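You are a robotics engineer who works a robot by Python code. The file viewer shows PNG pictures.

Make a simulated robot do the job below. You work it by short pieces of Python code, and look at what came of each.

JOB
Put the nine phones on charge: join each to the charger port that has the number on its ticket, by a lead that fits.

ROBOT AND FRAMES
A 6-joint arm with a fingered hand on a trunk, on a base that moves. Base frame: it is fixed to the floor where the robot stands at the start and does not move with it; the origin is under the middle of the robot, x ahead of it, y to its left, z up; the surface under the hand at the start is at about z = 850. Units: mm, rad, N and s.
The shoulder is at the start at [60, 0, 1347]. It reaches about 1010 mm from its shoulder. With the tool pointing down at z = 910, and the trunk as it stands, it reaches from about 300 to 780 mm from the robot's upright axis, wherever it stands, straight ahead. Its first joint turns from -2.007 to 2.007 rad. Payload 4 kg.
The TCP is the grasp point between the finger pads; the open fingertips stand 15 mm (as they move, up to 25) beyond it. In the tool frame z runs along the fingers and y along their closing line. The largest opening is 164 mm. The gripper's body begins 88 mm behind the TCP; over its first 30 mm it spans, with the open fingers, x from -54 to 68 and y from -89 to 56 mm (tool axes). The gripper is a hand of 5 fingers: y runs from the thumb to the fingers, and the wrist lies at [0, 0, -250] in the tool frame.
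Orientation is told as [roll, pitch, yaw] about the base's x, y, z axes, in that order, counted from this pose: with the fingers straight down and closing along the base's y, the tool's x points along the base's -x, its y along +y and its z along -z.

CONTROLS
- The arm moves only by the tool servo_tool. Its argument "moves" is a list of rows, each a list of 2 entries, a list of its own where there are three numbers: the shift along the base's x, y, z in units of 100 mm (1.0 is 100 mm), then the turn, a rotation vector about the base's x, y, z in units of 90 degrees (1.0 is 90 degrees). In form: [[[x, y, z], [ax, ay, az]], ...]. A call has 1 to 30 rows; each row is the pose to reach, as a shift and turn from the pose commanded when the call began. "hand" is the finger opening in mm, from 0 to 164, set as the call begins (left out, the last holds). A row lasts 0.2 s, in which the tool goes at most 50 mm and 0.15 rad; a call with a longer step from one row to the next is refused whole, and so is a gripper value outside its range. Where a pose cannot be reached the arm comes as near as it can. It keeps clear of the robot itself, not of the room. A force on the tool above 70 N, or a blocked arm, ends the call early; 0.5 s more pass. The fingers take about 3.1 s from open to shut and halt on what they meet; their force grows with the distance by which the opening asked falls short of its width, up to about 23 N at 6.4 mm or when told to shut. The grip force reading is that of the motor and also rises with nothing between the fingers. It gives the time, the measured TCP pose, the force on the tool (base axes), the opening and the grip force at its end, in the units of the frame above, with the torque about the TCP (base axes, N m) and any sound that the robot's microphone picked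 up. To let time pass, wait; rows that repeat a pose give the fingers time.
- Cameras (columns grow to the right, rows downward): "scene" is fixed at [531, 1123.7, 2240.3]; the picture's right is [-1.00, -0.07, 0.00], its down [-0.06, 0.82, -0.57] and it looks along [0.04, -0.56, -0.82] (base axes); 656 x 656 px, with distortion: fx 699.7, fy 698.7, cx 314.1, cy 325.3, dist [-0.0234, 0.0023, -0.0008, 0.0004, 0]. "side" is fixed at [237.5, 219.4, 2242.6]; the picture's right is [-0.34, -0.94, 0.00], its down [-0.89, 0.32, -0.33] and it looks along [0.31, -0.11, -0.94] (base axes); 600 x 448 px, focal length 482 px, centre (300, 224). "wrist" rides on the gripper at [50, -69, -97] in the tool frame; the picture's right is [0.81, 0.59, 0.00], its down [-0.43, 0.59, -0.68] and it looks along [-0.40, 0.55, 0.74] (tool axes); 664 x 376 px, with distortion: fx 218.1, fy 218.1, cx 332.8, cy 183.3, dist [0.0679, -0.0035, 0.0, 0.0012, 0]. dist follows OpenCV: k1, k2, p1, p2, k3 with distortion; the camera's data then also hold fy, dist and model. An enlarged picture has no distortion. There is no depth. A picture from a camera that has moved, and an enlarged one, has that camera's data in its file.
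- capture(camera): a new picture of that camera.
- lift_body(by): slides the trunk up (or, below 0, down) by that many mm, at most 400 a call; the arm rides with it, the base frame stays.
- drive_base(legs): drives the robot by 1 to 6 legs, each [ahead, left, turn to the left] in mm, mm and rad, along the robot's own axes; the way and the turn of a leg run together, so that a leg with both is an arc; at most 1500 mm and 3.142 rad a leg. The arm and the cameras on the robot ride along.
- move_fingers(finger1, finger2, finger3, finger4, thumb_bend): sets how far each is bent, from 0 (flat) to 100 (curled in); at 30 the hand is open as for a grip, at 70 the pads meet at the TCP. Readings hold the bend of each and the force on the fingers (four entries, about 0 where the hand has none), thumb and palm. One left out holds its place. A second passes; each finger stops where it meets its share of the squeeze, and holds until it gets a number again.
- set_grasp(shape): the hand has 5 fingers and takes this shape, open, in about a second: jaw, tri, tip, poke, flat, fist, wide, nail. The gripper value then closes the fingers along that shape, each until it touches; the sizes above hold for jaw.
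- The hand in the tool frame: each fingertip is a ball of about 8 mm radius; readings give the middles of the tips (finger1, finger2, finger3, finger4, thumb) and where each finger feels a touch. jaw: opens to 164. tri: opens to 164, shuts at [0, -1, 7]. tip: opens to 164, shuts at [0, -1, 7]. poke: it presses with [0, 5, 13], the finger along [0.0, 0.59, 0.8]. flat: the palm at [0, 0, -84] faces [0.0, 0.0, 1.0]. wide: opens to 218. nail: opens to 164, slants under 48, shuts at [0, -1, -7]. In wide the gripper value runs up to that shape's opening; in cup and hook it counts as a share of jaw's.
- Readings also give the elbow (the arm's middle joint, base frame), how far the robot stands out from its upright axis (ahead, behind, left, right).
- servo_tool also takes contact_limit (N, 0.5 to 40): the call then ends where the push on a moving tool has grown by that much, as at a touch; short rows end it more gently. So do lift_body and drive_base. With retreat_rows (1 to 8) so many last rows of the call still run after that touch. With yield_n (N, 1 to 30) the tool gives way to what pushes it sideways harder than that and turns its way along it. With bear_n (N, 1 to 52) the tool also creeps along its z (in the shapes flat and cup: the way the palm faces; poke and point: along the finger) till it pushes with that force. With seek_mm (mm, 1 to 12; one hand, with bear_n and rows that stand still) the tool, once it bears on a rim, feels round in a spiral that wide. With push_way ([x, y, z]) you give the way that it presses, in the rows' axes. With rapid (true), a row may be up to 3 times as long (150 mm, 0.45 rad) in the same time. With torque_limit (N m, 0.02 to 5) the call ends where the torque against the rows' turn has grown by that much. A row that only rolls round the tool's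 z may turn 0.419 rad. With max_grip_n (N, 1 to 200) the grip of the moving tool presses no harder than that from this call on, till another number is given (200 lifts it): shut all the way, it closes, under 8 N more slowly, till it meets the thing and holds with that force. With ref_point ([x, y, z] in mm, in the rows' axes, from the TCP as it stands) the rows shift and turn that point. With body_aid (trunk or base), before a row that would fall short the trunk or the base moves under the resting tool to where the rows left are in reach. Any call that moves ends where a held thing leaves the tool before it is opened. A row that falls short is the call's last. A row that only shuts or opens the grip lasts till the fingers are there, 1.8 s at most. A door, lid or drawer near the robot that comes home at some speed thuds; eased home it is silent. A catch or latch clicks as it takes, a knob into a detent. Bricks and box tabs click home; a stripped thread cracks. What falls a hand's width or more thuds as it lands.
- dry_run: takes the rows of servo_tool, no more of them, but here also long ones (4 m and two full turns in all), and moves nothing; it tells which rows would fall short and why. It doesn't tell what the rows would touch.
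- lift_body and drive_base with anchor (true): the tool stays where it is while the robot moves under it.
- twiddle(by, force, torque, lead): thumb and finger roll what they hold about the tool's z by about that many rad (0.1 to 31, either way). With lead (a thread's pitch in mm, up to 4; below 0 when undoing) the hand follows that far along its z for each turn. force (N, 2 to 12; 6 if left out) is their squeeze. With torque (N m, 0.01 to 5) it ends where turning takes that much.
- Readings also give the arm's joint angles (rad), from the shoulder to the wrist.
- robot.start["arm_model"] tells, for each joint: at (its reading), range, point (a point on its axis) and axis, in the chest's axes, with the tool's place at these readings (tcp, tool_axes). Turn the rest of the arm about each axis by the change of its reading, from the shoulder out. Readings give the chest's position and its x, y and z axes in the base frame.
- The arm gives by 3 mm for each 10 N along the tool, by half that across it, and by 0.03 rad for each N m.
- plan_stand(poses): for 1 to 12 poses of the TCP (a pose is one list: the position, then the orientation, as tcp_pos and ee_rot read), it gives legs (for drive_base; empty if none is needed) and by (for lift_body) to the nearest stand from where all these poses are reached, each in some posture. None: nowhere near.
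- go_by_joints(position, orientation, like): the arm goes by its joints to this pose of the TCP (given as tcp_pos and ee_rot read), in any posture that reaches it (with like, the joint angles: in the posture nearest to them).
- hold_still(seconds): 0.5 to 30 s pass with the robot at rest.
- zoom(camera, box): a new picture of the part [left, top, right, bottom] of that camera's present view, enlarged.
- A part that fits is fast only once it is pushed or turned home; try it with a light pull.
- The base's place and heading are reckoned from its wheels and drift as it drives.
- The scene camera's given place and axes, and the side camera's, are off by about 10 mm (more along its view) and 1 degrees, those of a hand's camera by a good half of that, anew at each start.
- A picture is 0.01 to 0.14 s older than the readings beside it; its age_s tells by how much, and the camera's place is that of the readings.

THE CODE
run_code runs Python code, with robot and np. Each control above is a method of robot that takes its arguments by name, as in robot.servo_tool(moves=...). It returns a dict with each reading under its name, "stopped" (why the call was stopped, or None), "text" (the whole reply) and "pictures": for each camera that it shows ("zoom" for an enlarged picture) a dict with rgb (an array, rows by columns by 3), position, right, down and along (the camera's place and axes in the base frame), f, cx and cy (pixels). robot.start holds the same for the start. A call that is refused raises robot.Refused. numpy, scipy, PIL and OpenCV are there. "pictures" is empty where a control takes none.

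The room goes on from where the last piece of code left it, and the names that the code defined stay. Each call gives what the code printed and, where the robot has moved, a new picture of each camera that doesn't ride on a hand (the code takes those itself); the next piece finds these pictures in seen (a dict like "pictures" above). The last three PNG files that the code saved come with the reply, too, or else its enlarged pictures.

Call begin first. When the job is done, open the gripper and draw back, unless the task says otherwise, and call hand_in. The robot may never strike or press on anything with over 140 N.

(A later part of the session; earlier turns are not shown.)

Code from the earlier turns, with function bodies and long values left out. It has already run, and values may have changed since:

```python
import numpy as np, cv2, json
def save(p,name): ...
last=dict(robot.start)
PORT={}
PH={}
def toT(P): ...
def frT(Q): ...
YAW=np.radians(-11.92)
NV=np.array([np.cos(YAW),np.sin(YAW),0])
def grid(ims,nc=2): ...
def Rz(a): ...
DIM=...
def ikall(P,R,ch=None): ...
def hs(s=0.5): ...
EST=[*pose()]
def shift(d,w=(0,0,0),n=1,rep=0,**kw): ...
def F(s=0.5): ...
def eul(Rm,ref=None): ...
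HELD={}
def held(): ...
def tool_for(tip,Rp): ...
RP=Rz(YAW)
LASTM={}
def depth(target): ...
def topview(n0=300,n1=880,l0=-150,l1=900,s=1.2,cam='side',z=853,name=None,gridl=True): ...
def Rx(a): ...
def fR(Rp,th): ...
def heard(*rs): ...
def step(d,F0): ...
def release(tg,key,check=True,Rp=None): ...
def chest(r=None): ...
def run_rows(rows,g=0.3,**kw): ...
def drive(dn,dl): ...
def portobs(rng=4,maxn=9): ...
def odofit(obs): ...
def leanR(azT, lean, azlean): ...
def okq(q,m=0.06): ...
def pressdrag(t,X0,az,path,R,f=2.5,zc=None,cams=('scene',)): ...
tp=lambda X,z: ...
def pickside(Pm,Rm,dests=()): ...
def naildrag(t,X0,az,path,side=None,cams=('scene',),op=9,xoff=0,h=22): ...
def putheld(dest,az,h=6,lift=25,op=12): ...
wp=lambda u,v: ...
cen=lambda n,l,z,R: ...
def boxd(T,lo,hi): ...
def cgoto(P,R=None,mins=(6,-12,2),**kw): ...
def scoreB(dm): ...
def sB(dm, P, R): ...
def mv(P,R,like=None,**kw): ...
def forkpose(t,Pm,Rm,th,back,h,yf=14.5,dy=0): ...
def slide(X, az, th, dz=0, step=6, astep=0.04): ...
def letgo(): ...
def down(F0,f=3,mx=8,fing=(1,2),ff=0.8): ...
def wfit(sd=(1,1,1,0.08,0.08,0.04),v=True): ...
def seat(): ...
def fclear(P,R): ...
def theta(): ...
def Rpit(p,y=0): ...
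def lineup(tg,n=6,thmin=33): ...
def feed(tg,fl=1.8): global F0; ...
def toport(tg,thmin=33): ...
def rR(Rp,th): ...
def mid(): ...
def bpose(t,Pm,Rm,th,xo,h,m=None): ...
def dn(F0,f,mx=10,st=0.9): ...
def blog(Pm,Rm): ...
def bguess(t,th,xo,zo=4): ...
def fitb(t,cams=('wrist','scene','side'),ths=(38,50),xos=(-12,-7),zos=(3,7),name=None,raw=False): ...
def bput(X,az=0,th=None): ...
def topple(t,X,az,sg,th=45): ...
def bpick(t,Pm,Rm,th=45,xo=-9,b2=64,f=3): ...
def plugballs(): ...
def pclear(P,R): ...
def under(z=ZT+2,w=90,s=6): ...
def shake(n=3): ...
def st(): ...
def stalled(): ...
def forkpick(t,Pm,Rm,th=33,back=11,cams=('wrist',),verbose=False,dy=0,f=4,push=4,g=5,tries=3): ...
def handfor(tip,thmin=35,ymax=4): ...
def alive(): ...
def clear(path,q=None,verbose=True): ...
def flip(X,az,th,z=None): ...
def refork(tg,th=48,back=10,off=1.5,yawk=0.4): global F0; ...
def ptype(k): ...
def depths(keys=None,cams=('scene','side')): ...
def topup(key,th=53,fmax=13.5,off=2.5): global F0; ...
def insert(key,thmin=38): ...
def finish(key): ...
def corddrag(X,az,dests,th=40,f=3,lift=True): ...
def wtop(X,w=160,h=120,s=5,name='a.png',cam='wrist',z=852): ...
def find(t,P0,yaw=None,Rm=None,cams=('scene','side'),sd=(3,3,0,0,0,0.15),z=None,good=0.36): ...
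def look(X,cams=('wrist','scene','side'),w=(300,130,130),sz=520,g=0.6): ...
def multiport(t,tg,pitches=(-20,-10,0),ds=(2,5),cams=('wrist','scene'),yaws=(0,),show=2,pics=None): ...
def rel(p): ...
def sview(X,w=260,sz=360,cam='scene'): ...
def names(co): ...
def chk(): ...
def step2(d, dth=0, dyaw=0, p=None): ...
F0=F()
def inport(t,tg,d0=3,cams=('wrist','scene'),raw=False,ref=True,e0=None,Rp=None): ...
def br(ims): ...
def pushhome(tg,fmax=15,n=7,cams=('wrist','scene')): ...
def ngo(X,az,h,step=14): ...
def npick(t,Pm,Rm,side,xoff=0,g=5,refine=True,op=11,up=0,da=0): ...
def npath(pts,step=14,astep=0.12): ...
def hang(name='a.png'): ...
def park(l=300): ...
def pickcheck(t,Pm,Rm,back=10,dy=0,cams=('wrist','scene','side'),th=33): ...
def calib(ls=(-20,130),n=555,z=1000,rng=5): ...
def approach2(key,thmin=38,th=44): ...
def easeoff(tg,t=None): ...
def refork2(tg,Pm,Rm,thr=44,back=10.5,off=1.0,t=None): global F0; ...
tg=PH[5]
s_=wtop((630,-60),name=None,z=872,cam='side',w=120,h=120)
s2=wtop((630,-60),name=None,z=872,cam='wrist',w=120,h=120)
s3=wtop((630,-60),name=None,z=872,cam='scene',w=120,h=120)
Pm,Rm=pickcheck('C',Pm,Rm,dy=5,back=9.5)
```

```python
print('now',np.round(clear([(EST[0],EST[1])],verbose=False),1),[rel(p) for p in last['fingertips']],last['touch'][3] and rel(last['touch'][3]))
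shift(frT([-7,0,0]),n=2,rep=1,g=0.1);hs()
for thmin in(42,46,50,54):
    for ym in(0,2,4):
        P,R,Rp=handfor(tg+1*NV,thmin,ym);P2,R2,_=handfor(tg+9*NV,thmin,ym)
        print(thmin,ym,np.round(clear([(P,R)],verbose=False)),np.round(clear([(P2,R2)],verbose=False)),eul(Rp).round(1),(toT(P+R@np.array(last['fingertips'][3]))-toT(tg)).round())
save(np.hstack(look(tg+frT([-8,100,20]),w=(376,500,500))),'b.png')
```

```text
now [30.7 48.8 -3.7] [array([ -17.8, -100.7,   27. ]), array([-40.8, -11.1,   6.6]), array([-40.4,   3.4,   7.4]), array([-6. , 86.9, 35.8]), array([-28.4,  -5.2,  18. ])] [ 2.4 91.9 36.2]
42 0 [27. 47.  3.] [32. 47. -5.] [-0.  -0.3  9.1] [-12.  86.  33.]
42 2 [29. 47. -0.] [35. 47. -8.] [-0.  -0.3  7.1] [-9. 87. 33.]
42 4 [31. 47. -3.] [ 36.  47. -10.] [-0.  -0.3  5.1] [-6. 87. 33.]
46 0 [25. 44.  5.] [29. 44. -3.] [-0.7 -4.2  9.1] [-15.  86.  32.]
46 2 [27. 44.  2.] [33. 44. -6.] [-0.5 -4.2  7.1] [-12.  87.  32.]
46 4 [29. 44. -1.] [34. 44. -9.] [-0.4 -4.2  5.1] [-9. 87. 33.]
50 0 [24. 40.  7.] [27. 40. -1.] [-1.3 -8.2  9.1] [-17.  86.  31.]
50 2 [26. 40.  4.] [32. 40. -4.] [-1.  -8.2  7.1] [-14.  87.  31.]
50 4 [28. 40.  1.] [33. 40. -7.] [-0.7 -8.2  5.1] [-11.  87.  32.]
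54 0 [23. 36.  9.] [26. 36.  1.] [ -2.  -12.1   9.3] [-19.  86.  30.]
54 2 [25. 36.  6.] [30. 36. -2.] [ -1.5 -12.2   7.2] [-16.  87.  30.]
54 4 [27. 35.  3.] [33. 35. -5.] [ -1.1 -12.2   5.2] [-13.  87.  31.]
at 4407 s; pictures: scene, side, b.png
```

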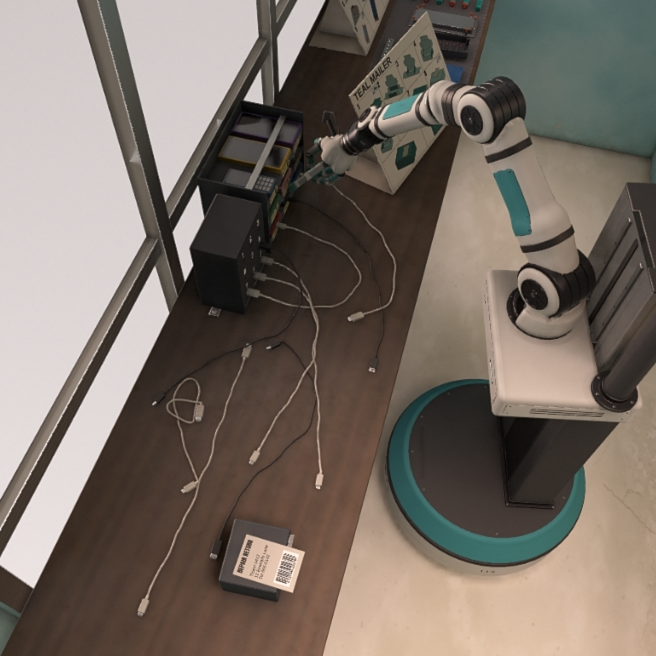

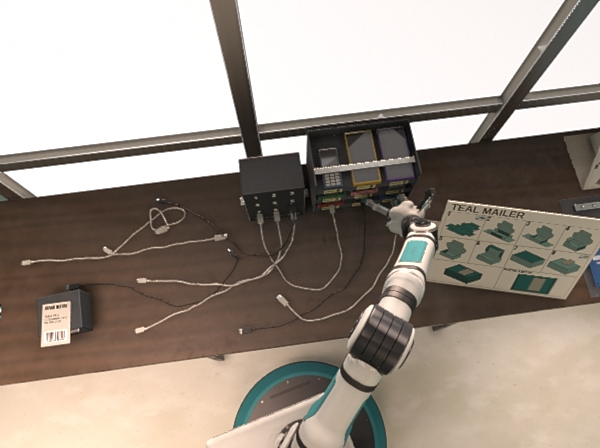

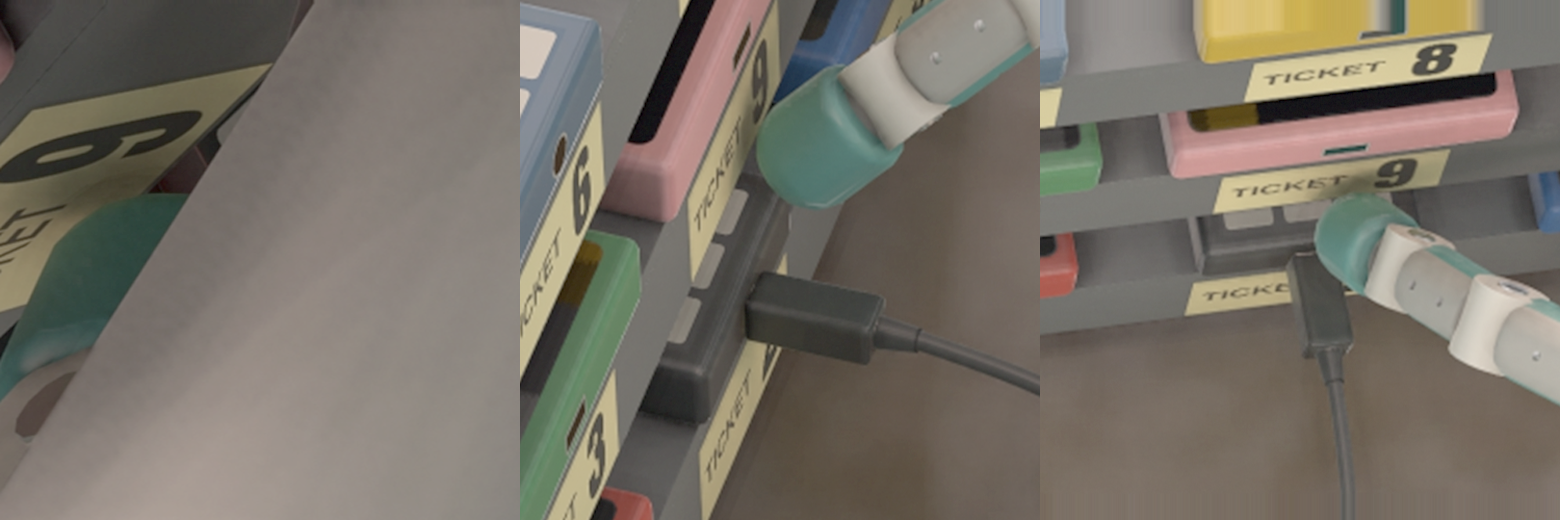

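```python
YM=[0,4]   # allowed hand heading range (deg) when lining up
def handfor(tip,thmin=35,ymax=None):
    h=HELD['R'];th=theta();e=eul(fR(np.eye(3),th)@h,np.eye(3))
    lo,hi=(YM if ymax is None else (-ymax,ymax));yres=e[2]+np.clip(-e[2],lo,hi);Rp=Rpit(max(0,thmin-th),yres)
    if HELD['t']=='B': Rp=Rp@Rx(np.radians(e[0]))
    return tool_for(tip,Rp)+(Rp,)
def fmid(): return (np.array(last['fingertips'][1])+np.array(last['fingertips'][2]))/2
def square(tg,th=50,az=0,n=4,fn=2.2):
    t=HELD['t'];Lr=DIM[t]['L']+DIM[t]['l']+6;ims=[]
    for k in range(n):
        e=eul(held()[1]);Fm=toT(F(0.5)-F0)
        Rt=fR(RP@Rz(np.radians(az)),th);x=EST[1][:,0];xt=Rt[:,0]
        thn=np.degrees(np.arccos(-EST[1][2,2]));azn=np.degrees(np.arctan2(toT(x)[0],-toT(x)[1]))
        dth=np.clip(th-thn,-4,4);dy=np.clip(az-azn,-2.5,2.5)
        if max(abs(e[1]),abs(e[2]))<2.5 and abs(dth)<1.5 and abs(dy)<1: break
        dl=np.clip(np.radians(e[2])*Lr,-3,3);dz=np.clip(-np.radians(e[1])*Lr,-3,3);adv=np.clip((fn+Fm[0])*0.5,-1,1)
        for j in range(2): step2([adv/2,dl/2,dz/2],dth/2,dy/2,p=fmid())
        ims=inport(t,tg,max(1.5,depth(tg)[0]));print('   hand',round(thn+dth,1),round(azn+dy,1))
        if LASTM['psc']<0.25 or max(last['finger forces'][1:3])<0.3: break
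    return ims
ok,ims=toport(tg,45);print(ok);st()
save(grid(br(ims)),'b.png')
```

```text
tip [-12.74  -0.    -0.26] rpy [-3.4 -5.9  7.2] sc 0.43 held [-3.2 -4.5 24. ]
held [-3.2 -4.5 24. ] rear [-1.7  4.8 16.5] theta 38.8 rel rpy [-4.1 -0.   7.3] world [-3.4 -5.9  7.2] 0
   fingers behind face 10.0, above axis 6.8, side 1.2 [1.0, 1.0]
tip [-4.57 -1.11  0.41] rpy [-1.1 -5.6  6.7] sc 0.41 held [-2.9 -4.5 23.7]
tip [-3.31  0.26 -0.35] rpy [ 0.2 -5.8  7. ] sc 0.39 held [-3.  -4.6 24.2]
[3.3 0.  0. ] F [-0.5 -0.   0.2] [0.0, 0.9, 1.4, 0.0, 0.0] [] 
[1.3 0.  0. ] F [-1.   0.2 -0.4] [0.0, 1.2, 1.2, 0.0, 0.0] [] 
[1.3 0.  0. ] F [-1.8 -0.2 -0.1] [0.0, 1.2, 2.0, 0.0, 0.1] [] 
[1.3 0.  0. ] F [-2.8 -0.  -0.1] [0.1, 1.5, 3.0, 0.1, 0.1] [] 
  in port: tip [ 0.3 -0.1 -0.2] rpy [ 0.4 -7.   7.3] [0.36, 0.36, 0.29, 0.35, np.float64(0.11)] rear [-0.8  7.3 14.5]
False
    [23.0, 70.0, 69.0, 24.0, 67.0] [[7.6, 8.0, 5.3], [-7.0, 8.9, 5.1]] [0.4, -8.3, 3.8] [1.5, 3.0] 5.4 12.3
at 4437 s; pictures: scene, side, b.png
```

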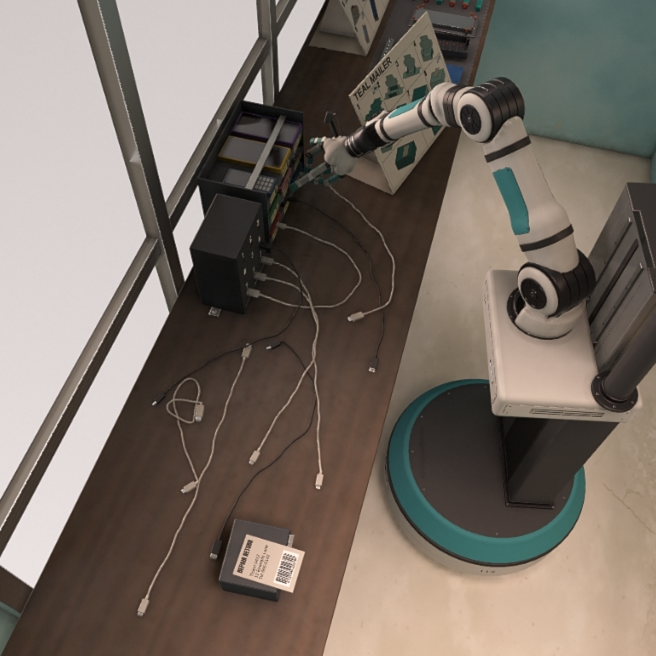

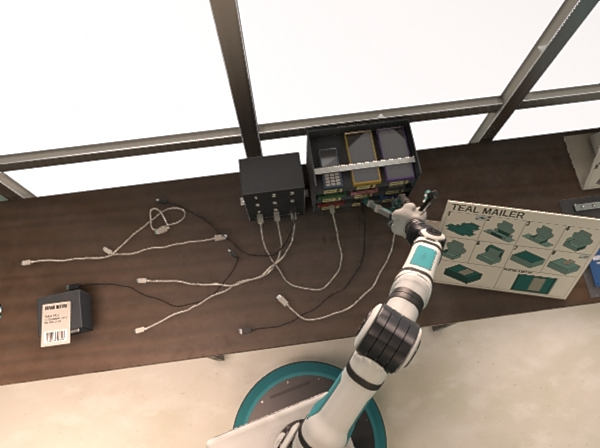

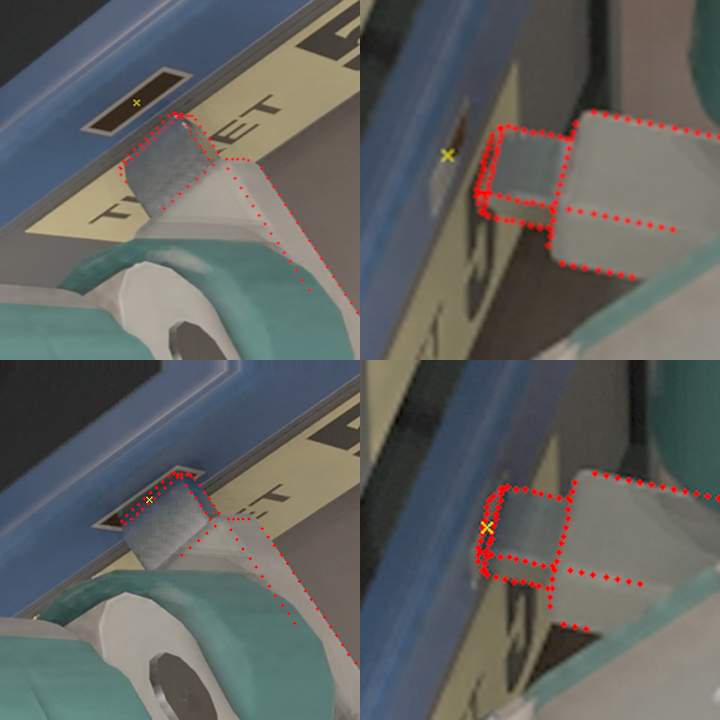

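```python
ims=square(tg,th=49,az=2,n=4);st();seat()
save(grid(br(ims)),'b.png');save(np.hstack(look(tg-6*NV,w=(250,130,130))),'a.png')
```

```text
[-0.2  1.5  1.5] F [-1.4  0.2 -0.3] [0.0, 1.3, 1.5, 0.0, 0.0] [] 
[-0.2  1.5  1.5] F [-0.7 -0.4  0.1] [0.1, 1.8, 1.4, 0.0, 0.0] [] 
  in port: tip [ 0.8 -0.1 -0.3] rpy [-1.8 -3.3  2.8] [0.42, 0.41, 0.41, 0.41] rear [-0.7  7.9 15. ]
   hand 48.7 2.0
[0.3 0.9 1.1] F [-2.2 -0.8 -0.1] [0.0, 2.8, 1.5, 0.0, 0.1] [] 
[0.3 0.9 1.1] F [-2.5 -0.7 -0.4] [0.0, 3.0, 1.4, 0.0, 0.1] [] 
  in port: tip [ 1.1 -0.1  0.1] rpy [-1.2 -1.1  1. ] [0.42, 0.42] rear [-0.5  8.6 15.6]
   hand 49.0 2.0
    [23.0, 70.0, 69.0, 24.0, 67.0] [[8.2, 8.3, 4.7], [-8.1, 9.3, 5.0]] [0.4, -8.3, 3.8] [3.0, 1.5] 4.4 12.4
   fingers behind face 8.1, above axis 7.0, side 1.4 [3.0, 1.5]
at 4458 s; pictures: scene, side, b.png, a.png
```

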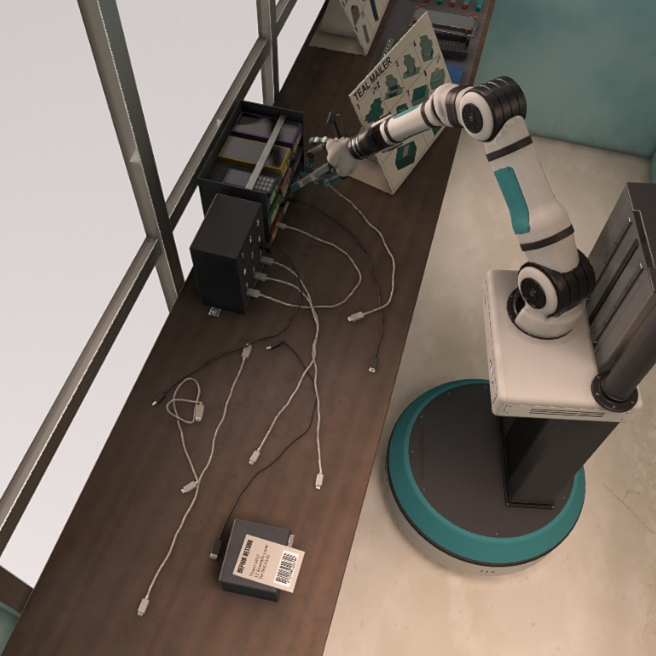

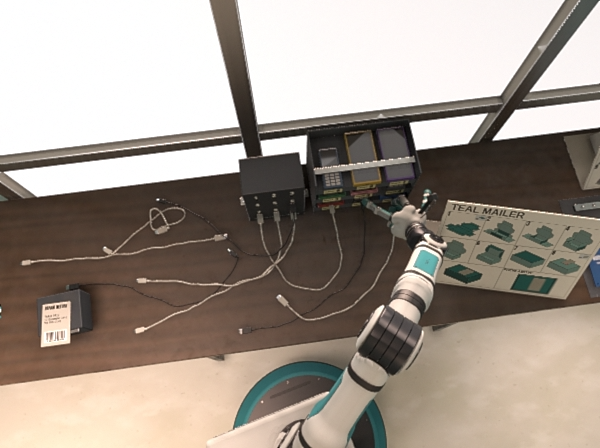

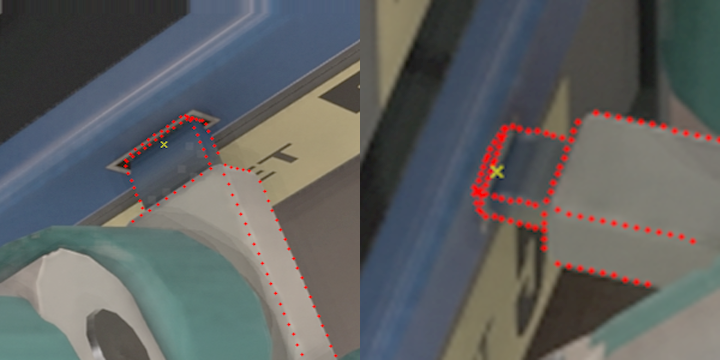

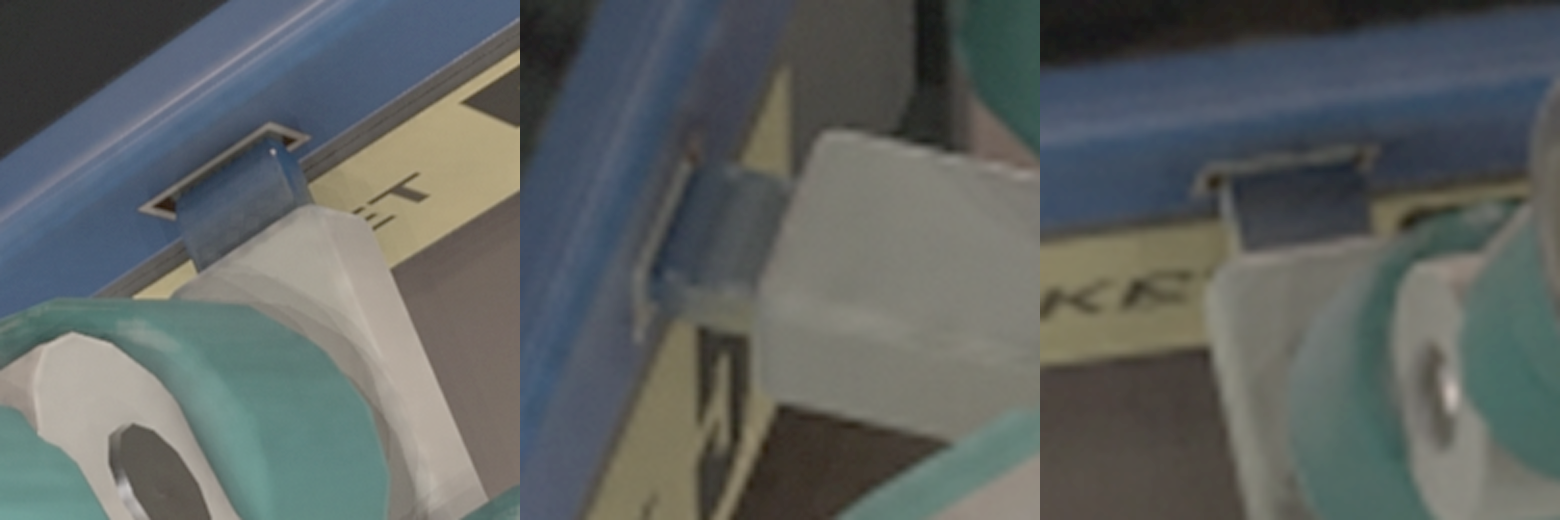

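```python
def ram(tg,n=10,fmax=13.5,adv=1.8,up=0.1):
    t=HELD['t'];hh=[];pk=0
    for k in range(n):
        r=shift(frT([adv,0,adv*up]),rep=1,g=0.0);h=heard(r,last);ff=last['finger forces'];Fm=toT(np.array(last.get('mean force') or last['wrist_force']))
        print('  F',(toT(F(0.5)-F0) if False else Fm).round(1),ff[:5],h,r['stopped'] or '');hh+=h;s=ff[1]+ff[2];pk=max(pk,s)
        if h or r['stopped'] or s>fmax+3 or pk>5 and min(ff[1:3])<0.3 or ff[0]+ff[3]>4: break
    return bool(hh)
sn=ram(tg);hs();ims=inport('C',tg,7 if sn else 3.5);seat();print(toT(F()-F0))
save(grid(br(ims)),'b.png');save(np.hstack(look(tg-6*NV,w=(250,130,130))),'a.png')
```

```text
  F [-3.7  0.2 -0.4] [0.0, 3.8, 1.6, 0.0, 0.1] [] 
  F [-5.1 -0.8  0.1] [0.0, 4.4, 2.6, 0.1, 0.0] [] 
  F [-7.4 -0.8 -0.6] [0.0, 5.9, 3.6, 0.1, 0.0] [] 
  F [-9.5 -0.7  0.3] [0.0, 6.6, 4.3, 0.1, 0.0] [] 
  F [-10.8  -1.5  -0.2] [0.0, 7.6, 5.0, 0.0, 0.0] [] 
  F [-10.5  -0.1  -0.6] [0.1, 6.8, 4.8, 0.1, 0.0] ['heard: snap', 'heard: snap'] 
  in port: tip [6.9 0.4 0.5] rpy [ 3.6 -5.9  0.6] [0.38, 0.38, 0.37] rear [-0.7 12.1 16. ]
   fingers behind face 6.8, above axis 7.2, side -0.0 [6.3, 4.7]
[-10.03  -0.4    0.35]
at 4472 s; pictures: scene, side, b.png, a.png
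```

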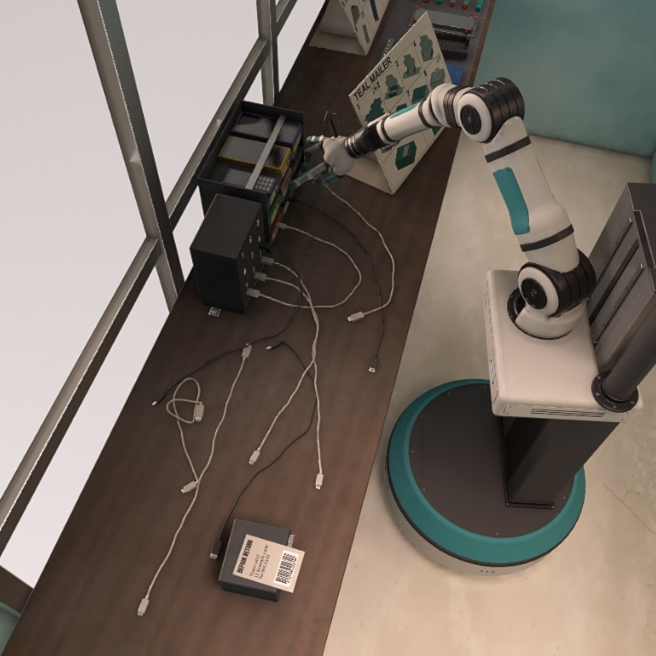

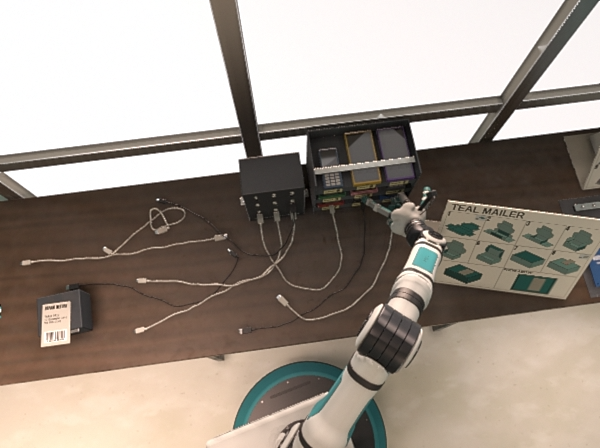

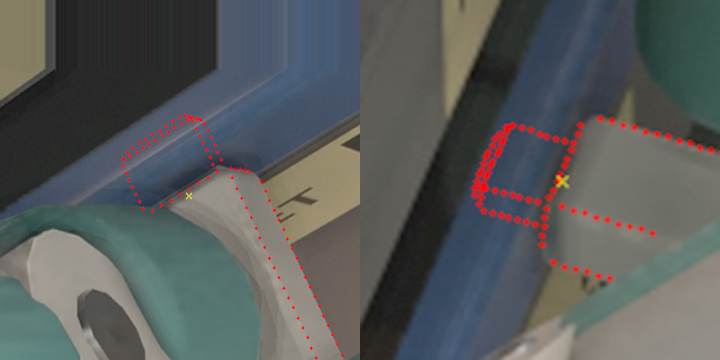

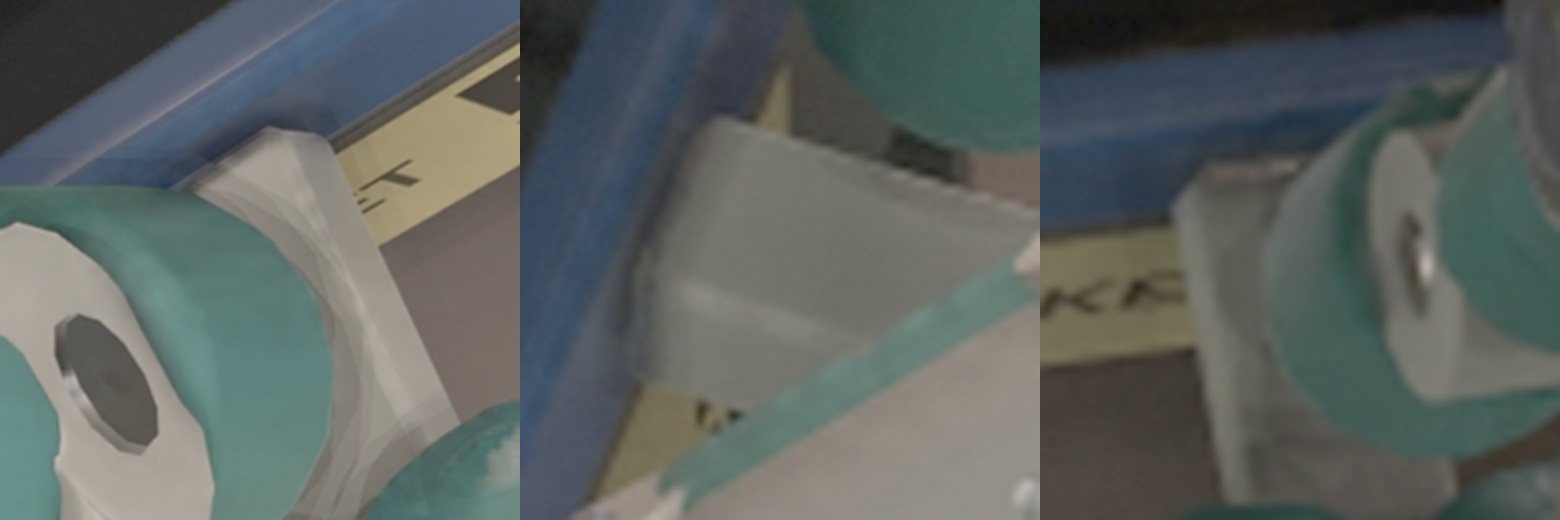

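```python
def seatrel(key):
    tg=(PORT if key[0]=='c' else PH)[key[1]]
    for k in range(4):
        Fm,h,r=step([1.4,0,0.3],F0)
        if Fm[0]+last['finger forces'][0]+last['finger forces'][3]<-12 or Fm[0]<-17 or max(last['finger forces'][1:3])<1: break
    shift(-NV*1.0,rep=0,g=0);ims=release(tg,key);cgoto(EST[0]+frT([-40,10,35]),step=20,mins=(6,-12,-3));hs();return ims
ims=seatrel(('p',5))
save(grid(br(ims)),'b.png');topview(300,720,-200,520,s=1.7,cam='scene',name='a.png');
```

```text
[1.4 0.  0.3] F [-11.8  -0.6   0.6] [0.0, 7.4, 5.1, 0.0, 0.0] [] 
[1.4 0.  0.3] F [-13.8   0.3   1.3] [0.0, 7.6, 7.0, 0.1, 0.1] [] 
  in port: tip [7.2 0.3 0.3] rpy [ 3.7 -2.2  0.6] [0.43, 0.43] rear [ 1.1 16.9 40.9]
[]
at 4485 s; pictures: scene, side, b.png, a.png
```

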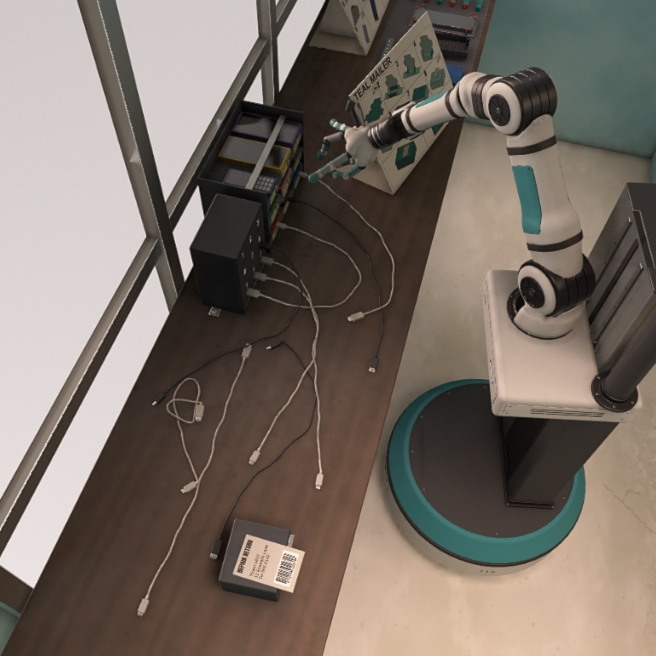

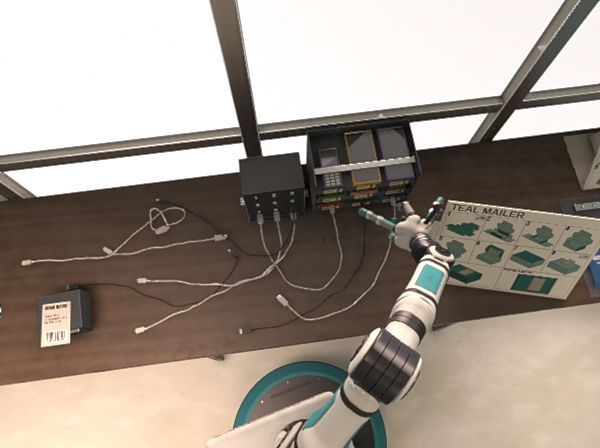

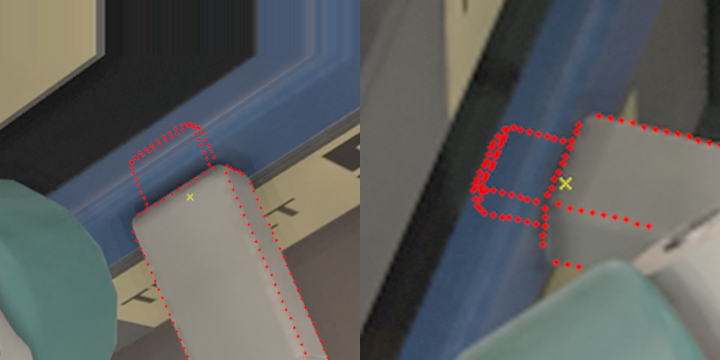

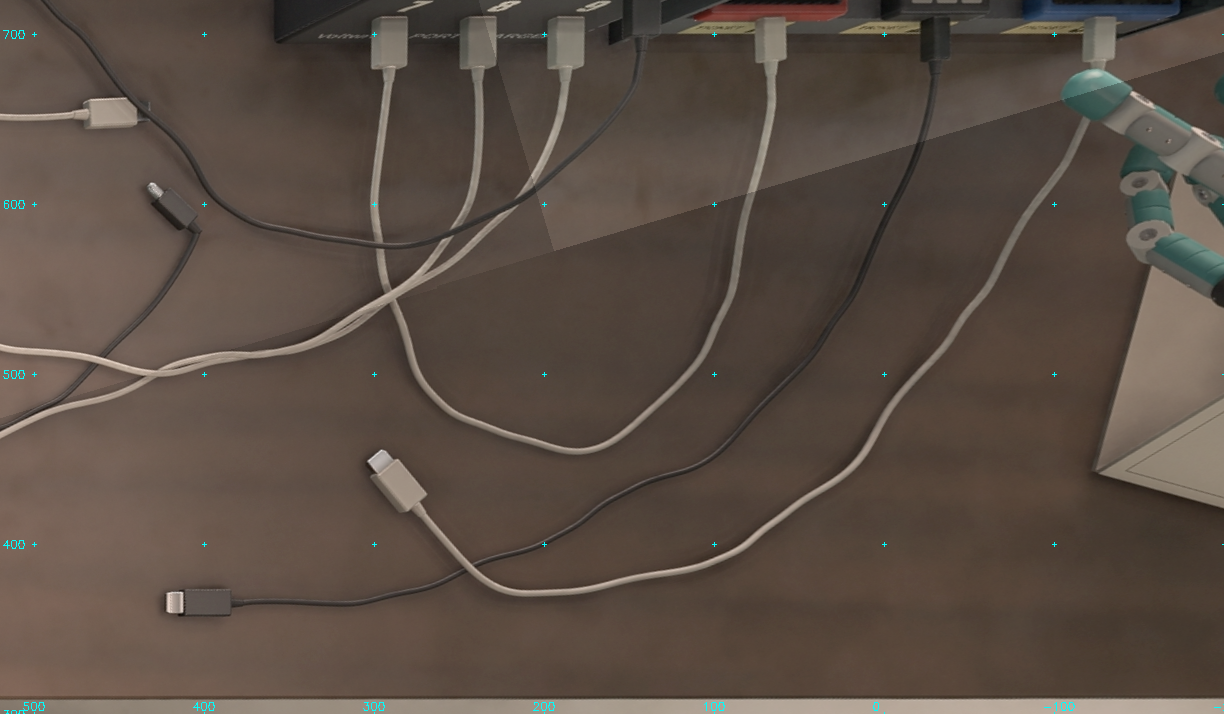

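```python
cgoto(frT([560,30,1000]),fR(RP,50),step=20)
drive(0,280);hs()
o=portobs(9);print([x[3] for x in o]);odofit(o)
calib(ls=(300,170),n=560,z=1010)
Pm,Rm,ims=find('A',frT([438,285,854]),yaw=YAW+np.radians(37),cams=('scene',),sd=(3,3,0,0,0,0.1))
P,R=forkpose('A',Pm,Rm,33,10,70);print([q.round(2) for q in ikall(P,R)],np.round(last['joint angles'],2))
save(grid(br(ims)),'b.png')
```

```text
None [100.6, 529.6, 0.026] [564.05 305.34 999.99] []
[('c', 4)]
1 odo [0.24 0.64 0.01] 0.2 mrad rms 0.0
[('c', 4), ('c', 5)]
[('c', 3), ('c', 2), ('c', 5), ('c', 1)]
6 odo [-1.55 -2.11  2.1 ] 1.2 mrad rms 0.59
find A [433.86 286.15 854.  ] [ 0.   0.  39.7] 0.51 2
[array([ 1.15,  0.39,  0.  ,  2.11, -2.34, -0.85, -2.22]), array([1.15, 0.39, 0.  , 2.11, 0.81, 0.85, 0.92])] [ 1.11  0.44  0.    1.95 -1.66 -0.65 -2.1 ]
at 4492 s; pictures: scene, side, b.png
```

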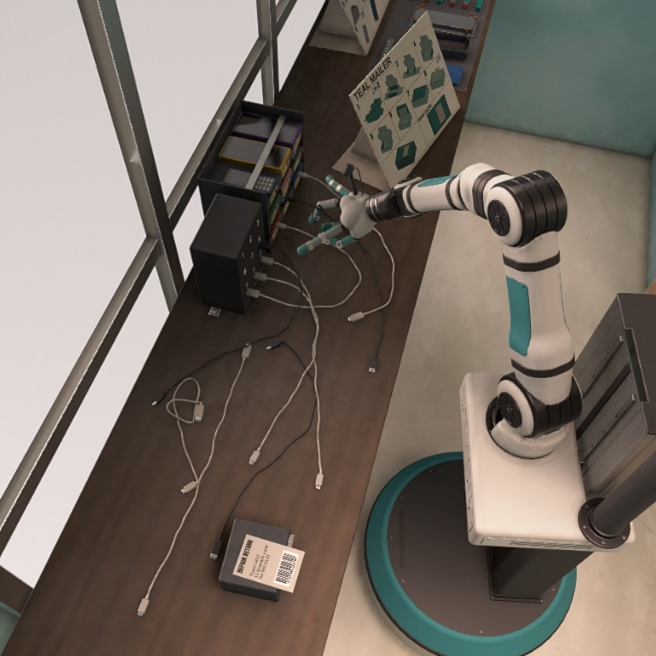

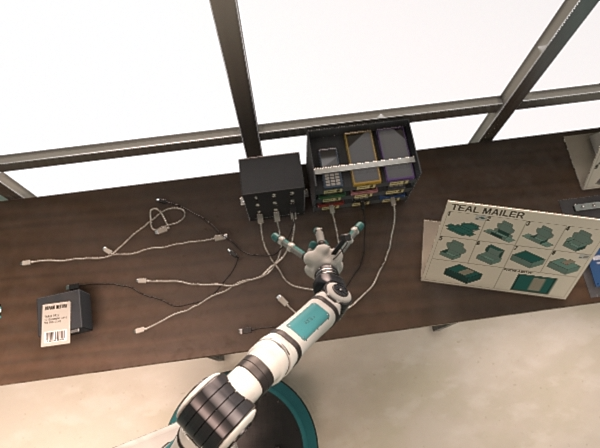

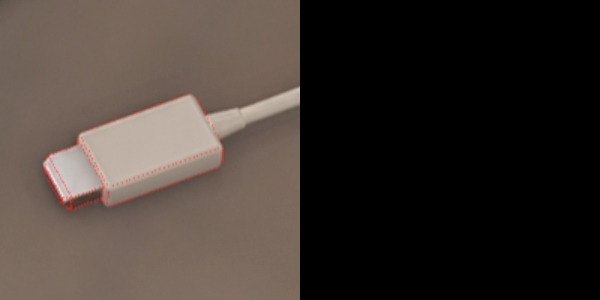

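```python
q=ikall(P,R)[0];mv(P+[0,0,40],R,like=q);cgoto(P,R,step=15)
Pm,Rm=pickcheck('A',Pm,Rm)
if stalled():
    slide((435,280),32,40,dz=55);slide((520,285),10,44,dz=35);st()
    YM[:]=[-3,3];tg=PORT[5];ok,ims=approach2(('c',5),thmin=44);save(grid(br(ims)),'b.png')
```

```text
find A [433.5  284.85 854.  ] [ 0.   0.  39.4] 0.55 2
b [69.0, 69.0, 68.0] f [2.1, 1.9, 0.0] tips [[-13.7, -7.5, 7.2], [-13.9, 9.0, 6.9], [-3.8, 0.6, 16.5]] touch [[-13.2, -1.1, 6.1], [-14.0, 3.6, 5.6], None] F [0.4 0.1 0.1]
    [23.0, 69.0, 69.0, 22.0, 68.0] [[7.9, 6.7, 5.9], [-8.6, 7.1, 6.1]] [-0.2, -6.6, 3.5] [2.1, 1.9] 4.7 9.5
stalled True
    [24.0, 69.0, 69.0, 23.0, 68.0] [[7.9, 6.7, 5.9], [-8.6, 7.1, 6.1]] [-0.2, -6.6, 3.5] [2.1, 1.9] 5.3 9.5
[0.49, 0.46, 0.46]
held [-2.  -7.4 24.2] rear [-1.8  3.2 15. ] theta 40.6 rel rpy [-1.2 -0.   0.9] world [-1.1  7.4 40.2] 0.48
   fingers behind face 8.7, above axis 4.4, side 1.4 [2.1, 1.9]
slide [434.9 279.7 925.5] [0.0, 2.1, 2.0, 0.0, 0.0]
slide [520.4 285.1 960.3] [0.1, 2.0, 1.9, 0.1, 0.0]
    [24.0, 69.0, 69.0, 23.0, 68.0] [[7.9, 6.7, 5.9], [-9.0, 6.2, 4.7]] [-0.2, -6.6, 3.5] [2.0, 1.9] 4.9 9.5
    [24.0, 69.0, 69.0, 23.0, 68.0] [[7.9, 6.7, 5.9], [-9.0, 6.2, 4.7]] [-0.2, -6.6, 3.5] [2.1, 2.0] 5.1 9.5
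ports [('c', 5), ('c', 2), ('c', 4), ('c', 1)] corr [-0.92  0.07 -0.54] [ 0.2 -0.5 -1. ] res [ 0.   0.   0.   0.  -0.  -0.1 -0.   0. ]
[0.44, 0.43, 0.26]
held [-1.5 -7.7 22.7] rear [-1.2  2.9 13.5] theta 40.9 rel rpy [-0.3 -0.   1.5] world [-0.3 -3.1  1.5] 0.44
   fingers behind face 8.1, above axis 3.8, side 0.4 [2.1, 2.0]
tip [-14.83  -1.2   -0.78] rpy [-1.5  0.  -1.6] sc 0.35 held [-1.2 -7.7 23. ]
held [-1.2 -7.7 23. ] rear [-1.2  2.4 13.3] theta 44.0 rel rpy [-1.7 -0.   0. ] world [-1.5  0.  -1.6] 0
   fingers behind face 8.4, above axis 2.9, side 0.7 [1.9, 2.0]
tip [-5.42  0.21  1.03] rpy [ 1.4 -2.5  1.3] sc 0.39 held [-1.5 -7.7 22.6]
tip [-3.85  0.41 -0.64] rpy [ 2.1 -2.9  1.6] sc 0.37 held [-1.6 -7.7 22.7]
[3.8 0.  0. ] F [ 0.4  0.1 -0.1] [0.0, 2.0, 1.9, 0.1, 0.0] [] 
[1.3 0.  0. ] F [-0.3 -0.2 -0.3] [0.1, 2.1, 1.9, 0.0, 0.0] [] 
[1.3 0.  0. ] F [-2.1  0.  -0.5] [0.0, 2.3, 2.1, 0.1, 0.0] [] 
  in port: tip [1.5 0.4 0. ] rpy [ 1.7 -2.2  0.7] [0.46, 0.47] rear [-0.8  3.  12.7]
entered True
    [24.0, 69.0, 69.0, 23.0, 68.0] [[7.9, 6.7, 5.9], [-9.0, 7.4, 5.9]] [-0.2, -6.6, 3.5] [2.3, 2.1] 4.8 9.5
at 4533 s; pictures: scene, side, a.png, b.png
```

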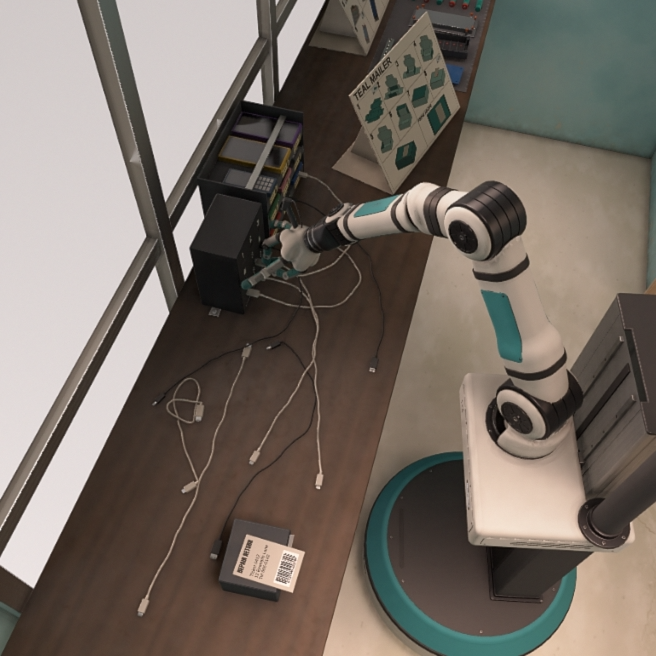

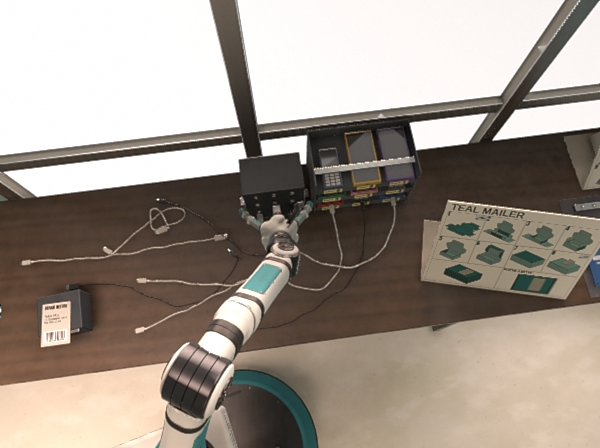

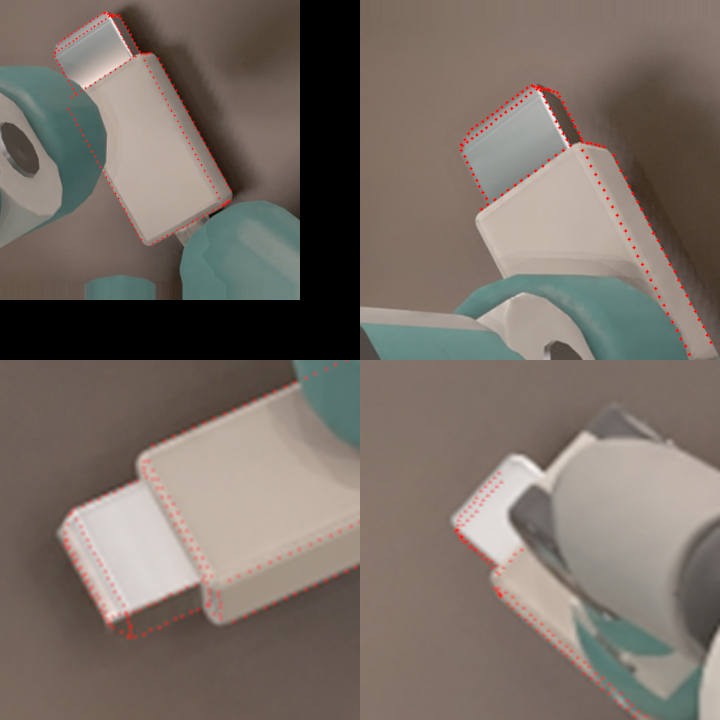

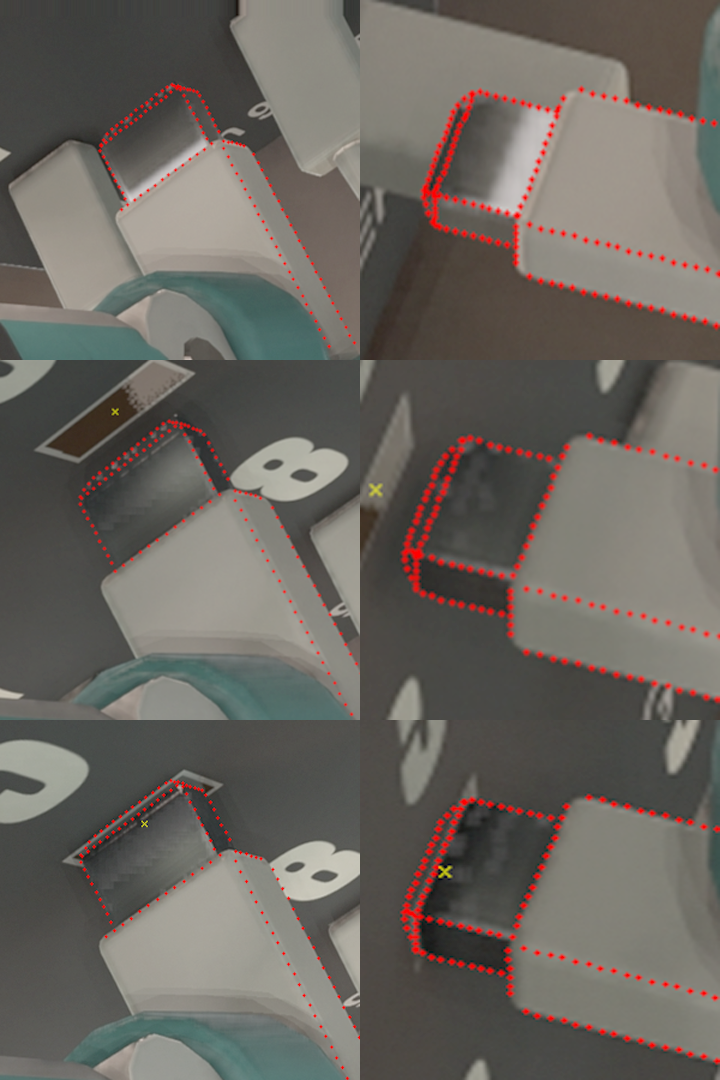

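```python
def finish2(key,th=49,az=0,up=0.12):
    tg=(PORT if key[0]=='c' else PH)[key[1]];t=HELD['t']
    ims=square(tg,th=th,az=az,n=5);d=depth(tg);e=eul(held()[1])
    if d[0]<0.8 or np.abs(d[1:]).max()>1.3 or max(abs(e[1]),abs(e[2]))>4: print('not ready');return False,ims
    sn=ram(tg,n=11,up=up)
    if sn: return True,ims+seatrel(key)
    hs();ims+=inport(t,tg,3.5);seat();return False,ims
ok,ims=finish2(('c',5));print(ok)
save(grid(br(ims)),'b.png')
```

```text
[-0.   0.3  0.8] F [-1.8 -0.1 -0.8] [0.0, 2.3, 1.9, 0.1, 0.1] [] 
[-0.   0.3  0.8] F [-1.1 -0.1 -0.7] [0.1, 2.3, 1.8, 0.0, 0.0] [] 
  in port: tip [ 2.   0.2 -0. ] rpy [ 0.1 -0.1 -0.7] [0.47, 0.47] rear [-0.8  3.7 13.7]
   hand 47.8 0.0
  F [-4.3 -1.  -0.7] [0.1, 3.8, 2.0, 0.0, 0.0] [] 
  F [-6.1 -1.8 -1.5] [0.1, 5.0, 2.7, 0.0, 0.1] [] 
  F [-7.3 -0.8 -1.3] [0.0, 6.1, 2.9, 0.0, 0.0] [] 
  F [-7.9 -0.  -1.3] [0.0, 5.8, 4.2, 0.0, 0.1] [] 
  F [-10.1  -0.3  -1.5] [0.0, 7.3, 4.1, 0.0, 0.0] [] 
  F [-13.2  -0.3  -0.6] [0.1, 8.1, 5.8, 0.1, 0.1] [] 
  F [-14.6  -0.5  -0.9] [0.1, 9.4, 7.2, 0.0, 0.1] [] 
  in port: tip [4.  0.2 0.1] rpy [ 0.4 -8.5 -1.1] [0.35, 0.34, 0.37, 0.36] rear [-1.   9.9 14. ]
   fingers behind face 6.2, above axis 4.7, side 0.8 [9.5, 7.0]
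False
at 4541 s; pictures: scene, side, b.png
```

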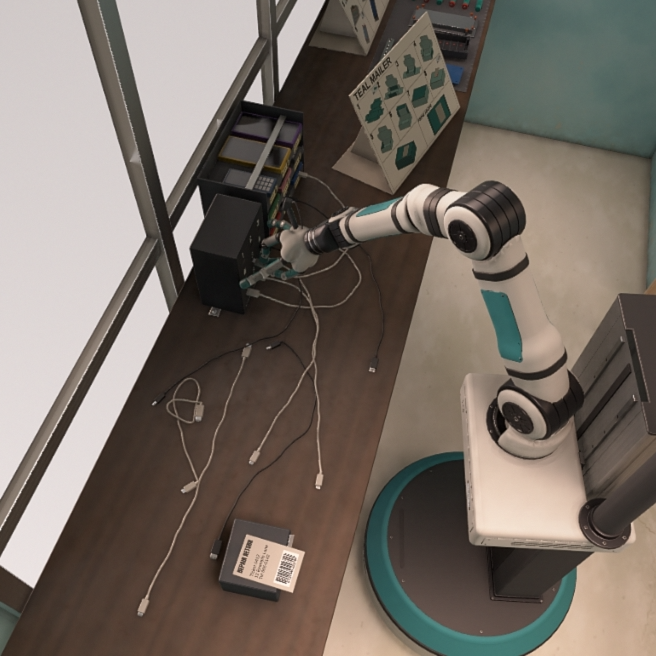

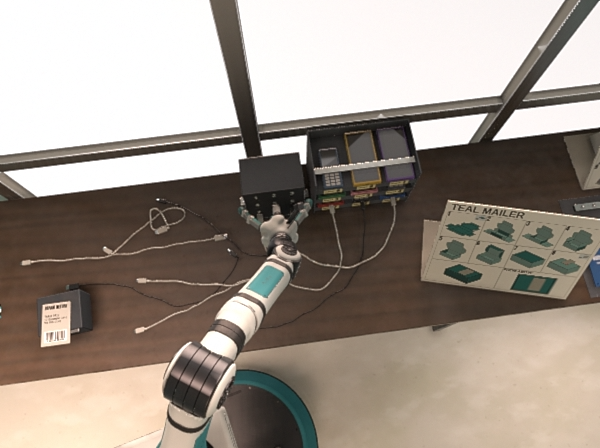

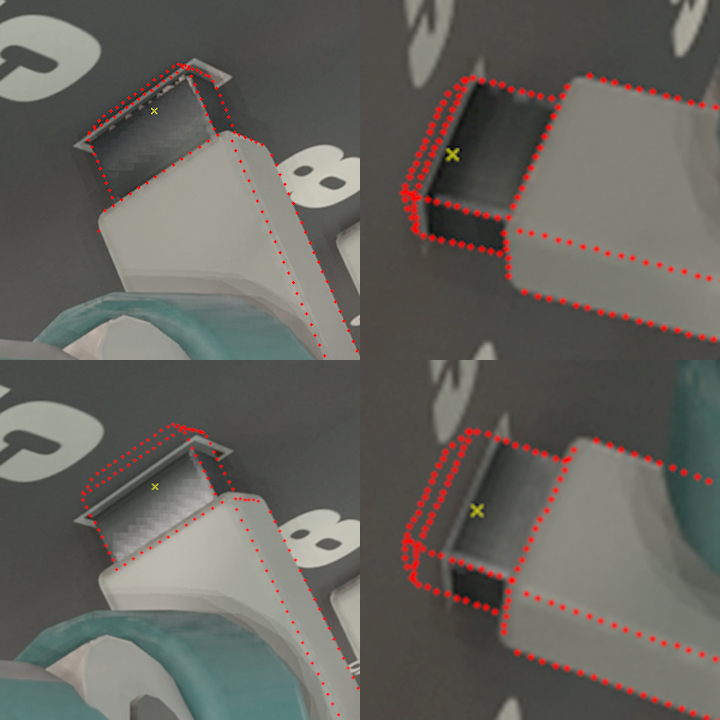

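```python
sn=False
for k in range(3):
    Fm,h,r=step([0,-0.2,1.7],F0)
    if h: sn=True;break
if not sn:
    ims=inport('A',tg,4);seat()
    if abs(eul(held()[1])[1])<4: sn=ram(tg,n=3,up=0.35,fmax=15)
if sn: ims+=seatrel(('c',5))
print(sn);save(grid(br(ims[-4:])),'b.png')
```

```text
[ 0.  -0.2  1.7] F [-13.8  -0.3  -1.6] [0.0, 8.9, 6.7, 0.0, 0.1] [] 
[ 0.  -0.2  1.7] F [-12.4  -1.2  -2.1] [0.0, 10.0, 4.9, 0.1, 0.0] [] 
[ 0.  -0.2  1.7] F [-8.4 -0.2 -1. ] [0.0, 7.0, 4.8, 0.0, 0.0] ['heard: snap'] 
[1.4 0.  0.3] F [-8.9  0.2 -1.2] [0.0, 5.6, 6.5, 0.1, 0.1] [] 
[1.4 0.  0.3] F [-12.6  -0.7  -0.5] [0.0, 7.5, 8.0, 0.1, 0.0] [] 
  in port: tip [ 9.5  0.1 -0.1] rpy [ 1.6 -0.3  0.4] [0.47, 0.46] rear [ 0.5 16.  41.8]
[]
True
at 4553 s; pictures: scene, side, b.png
```

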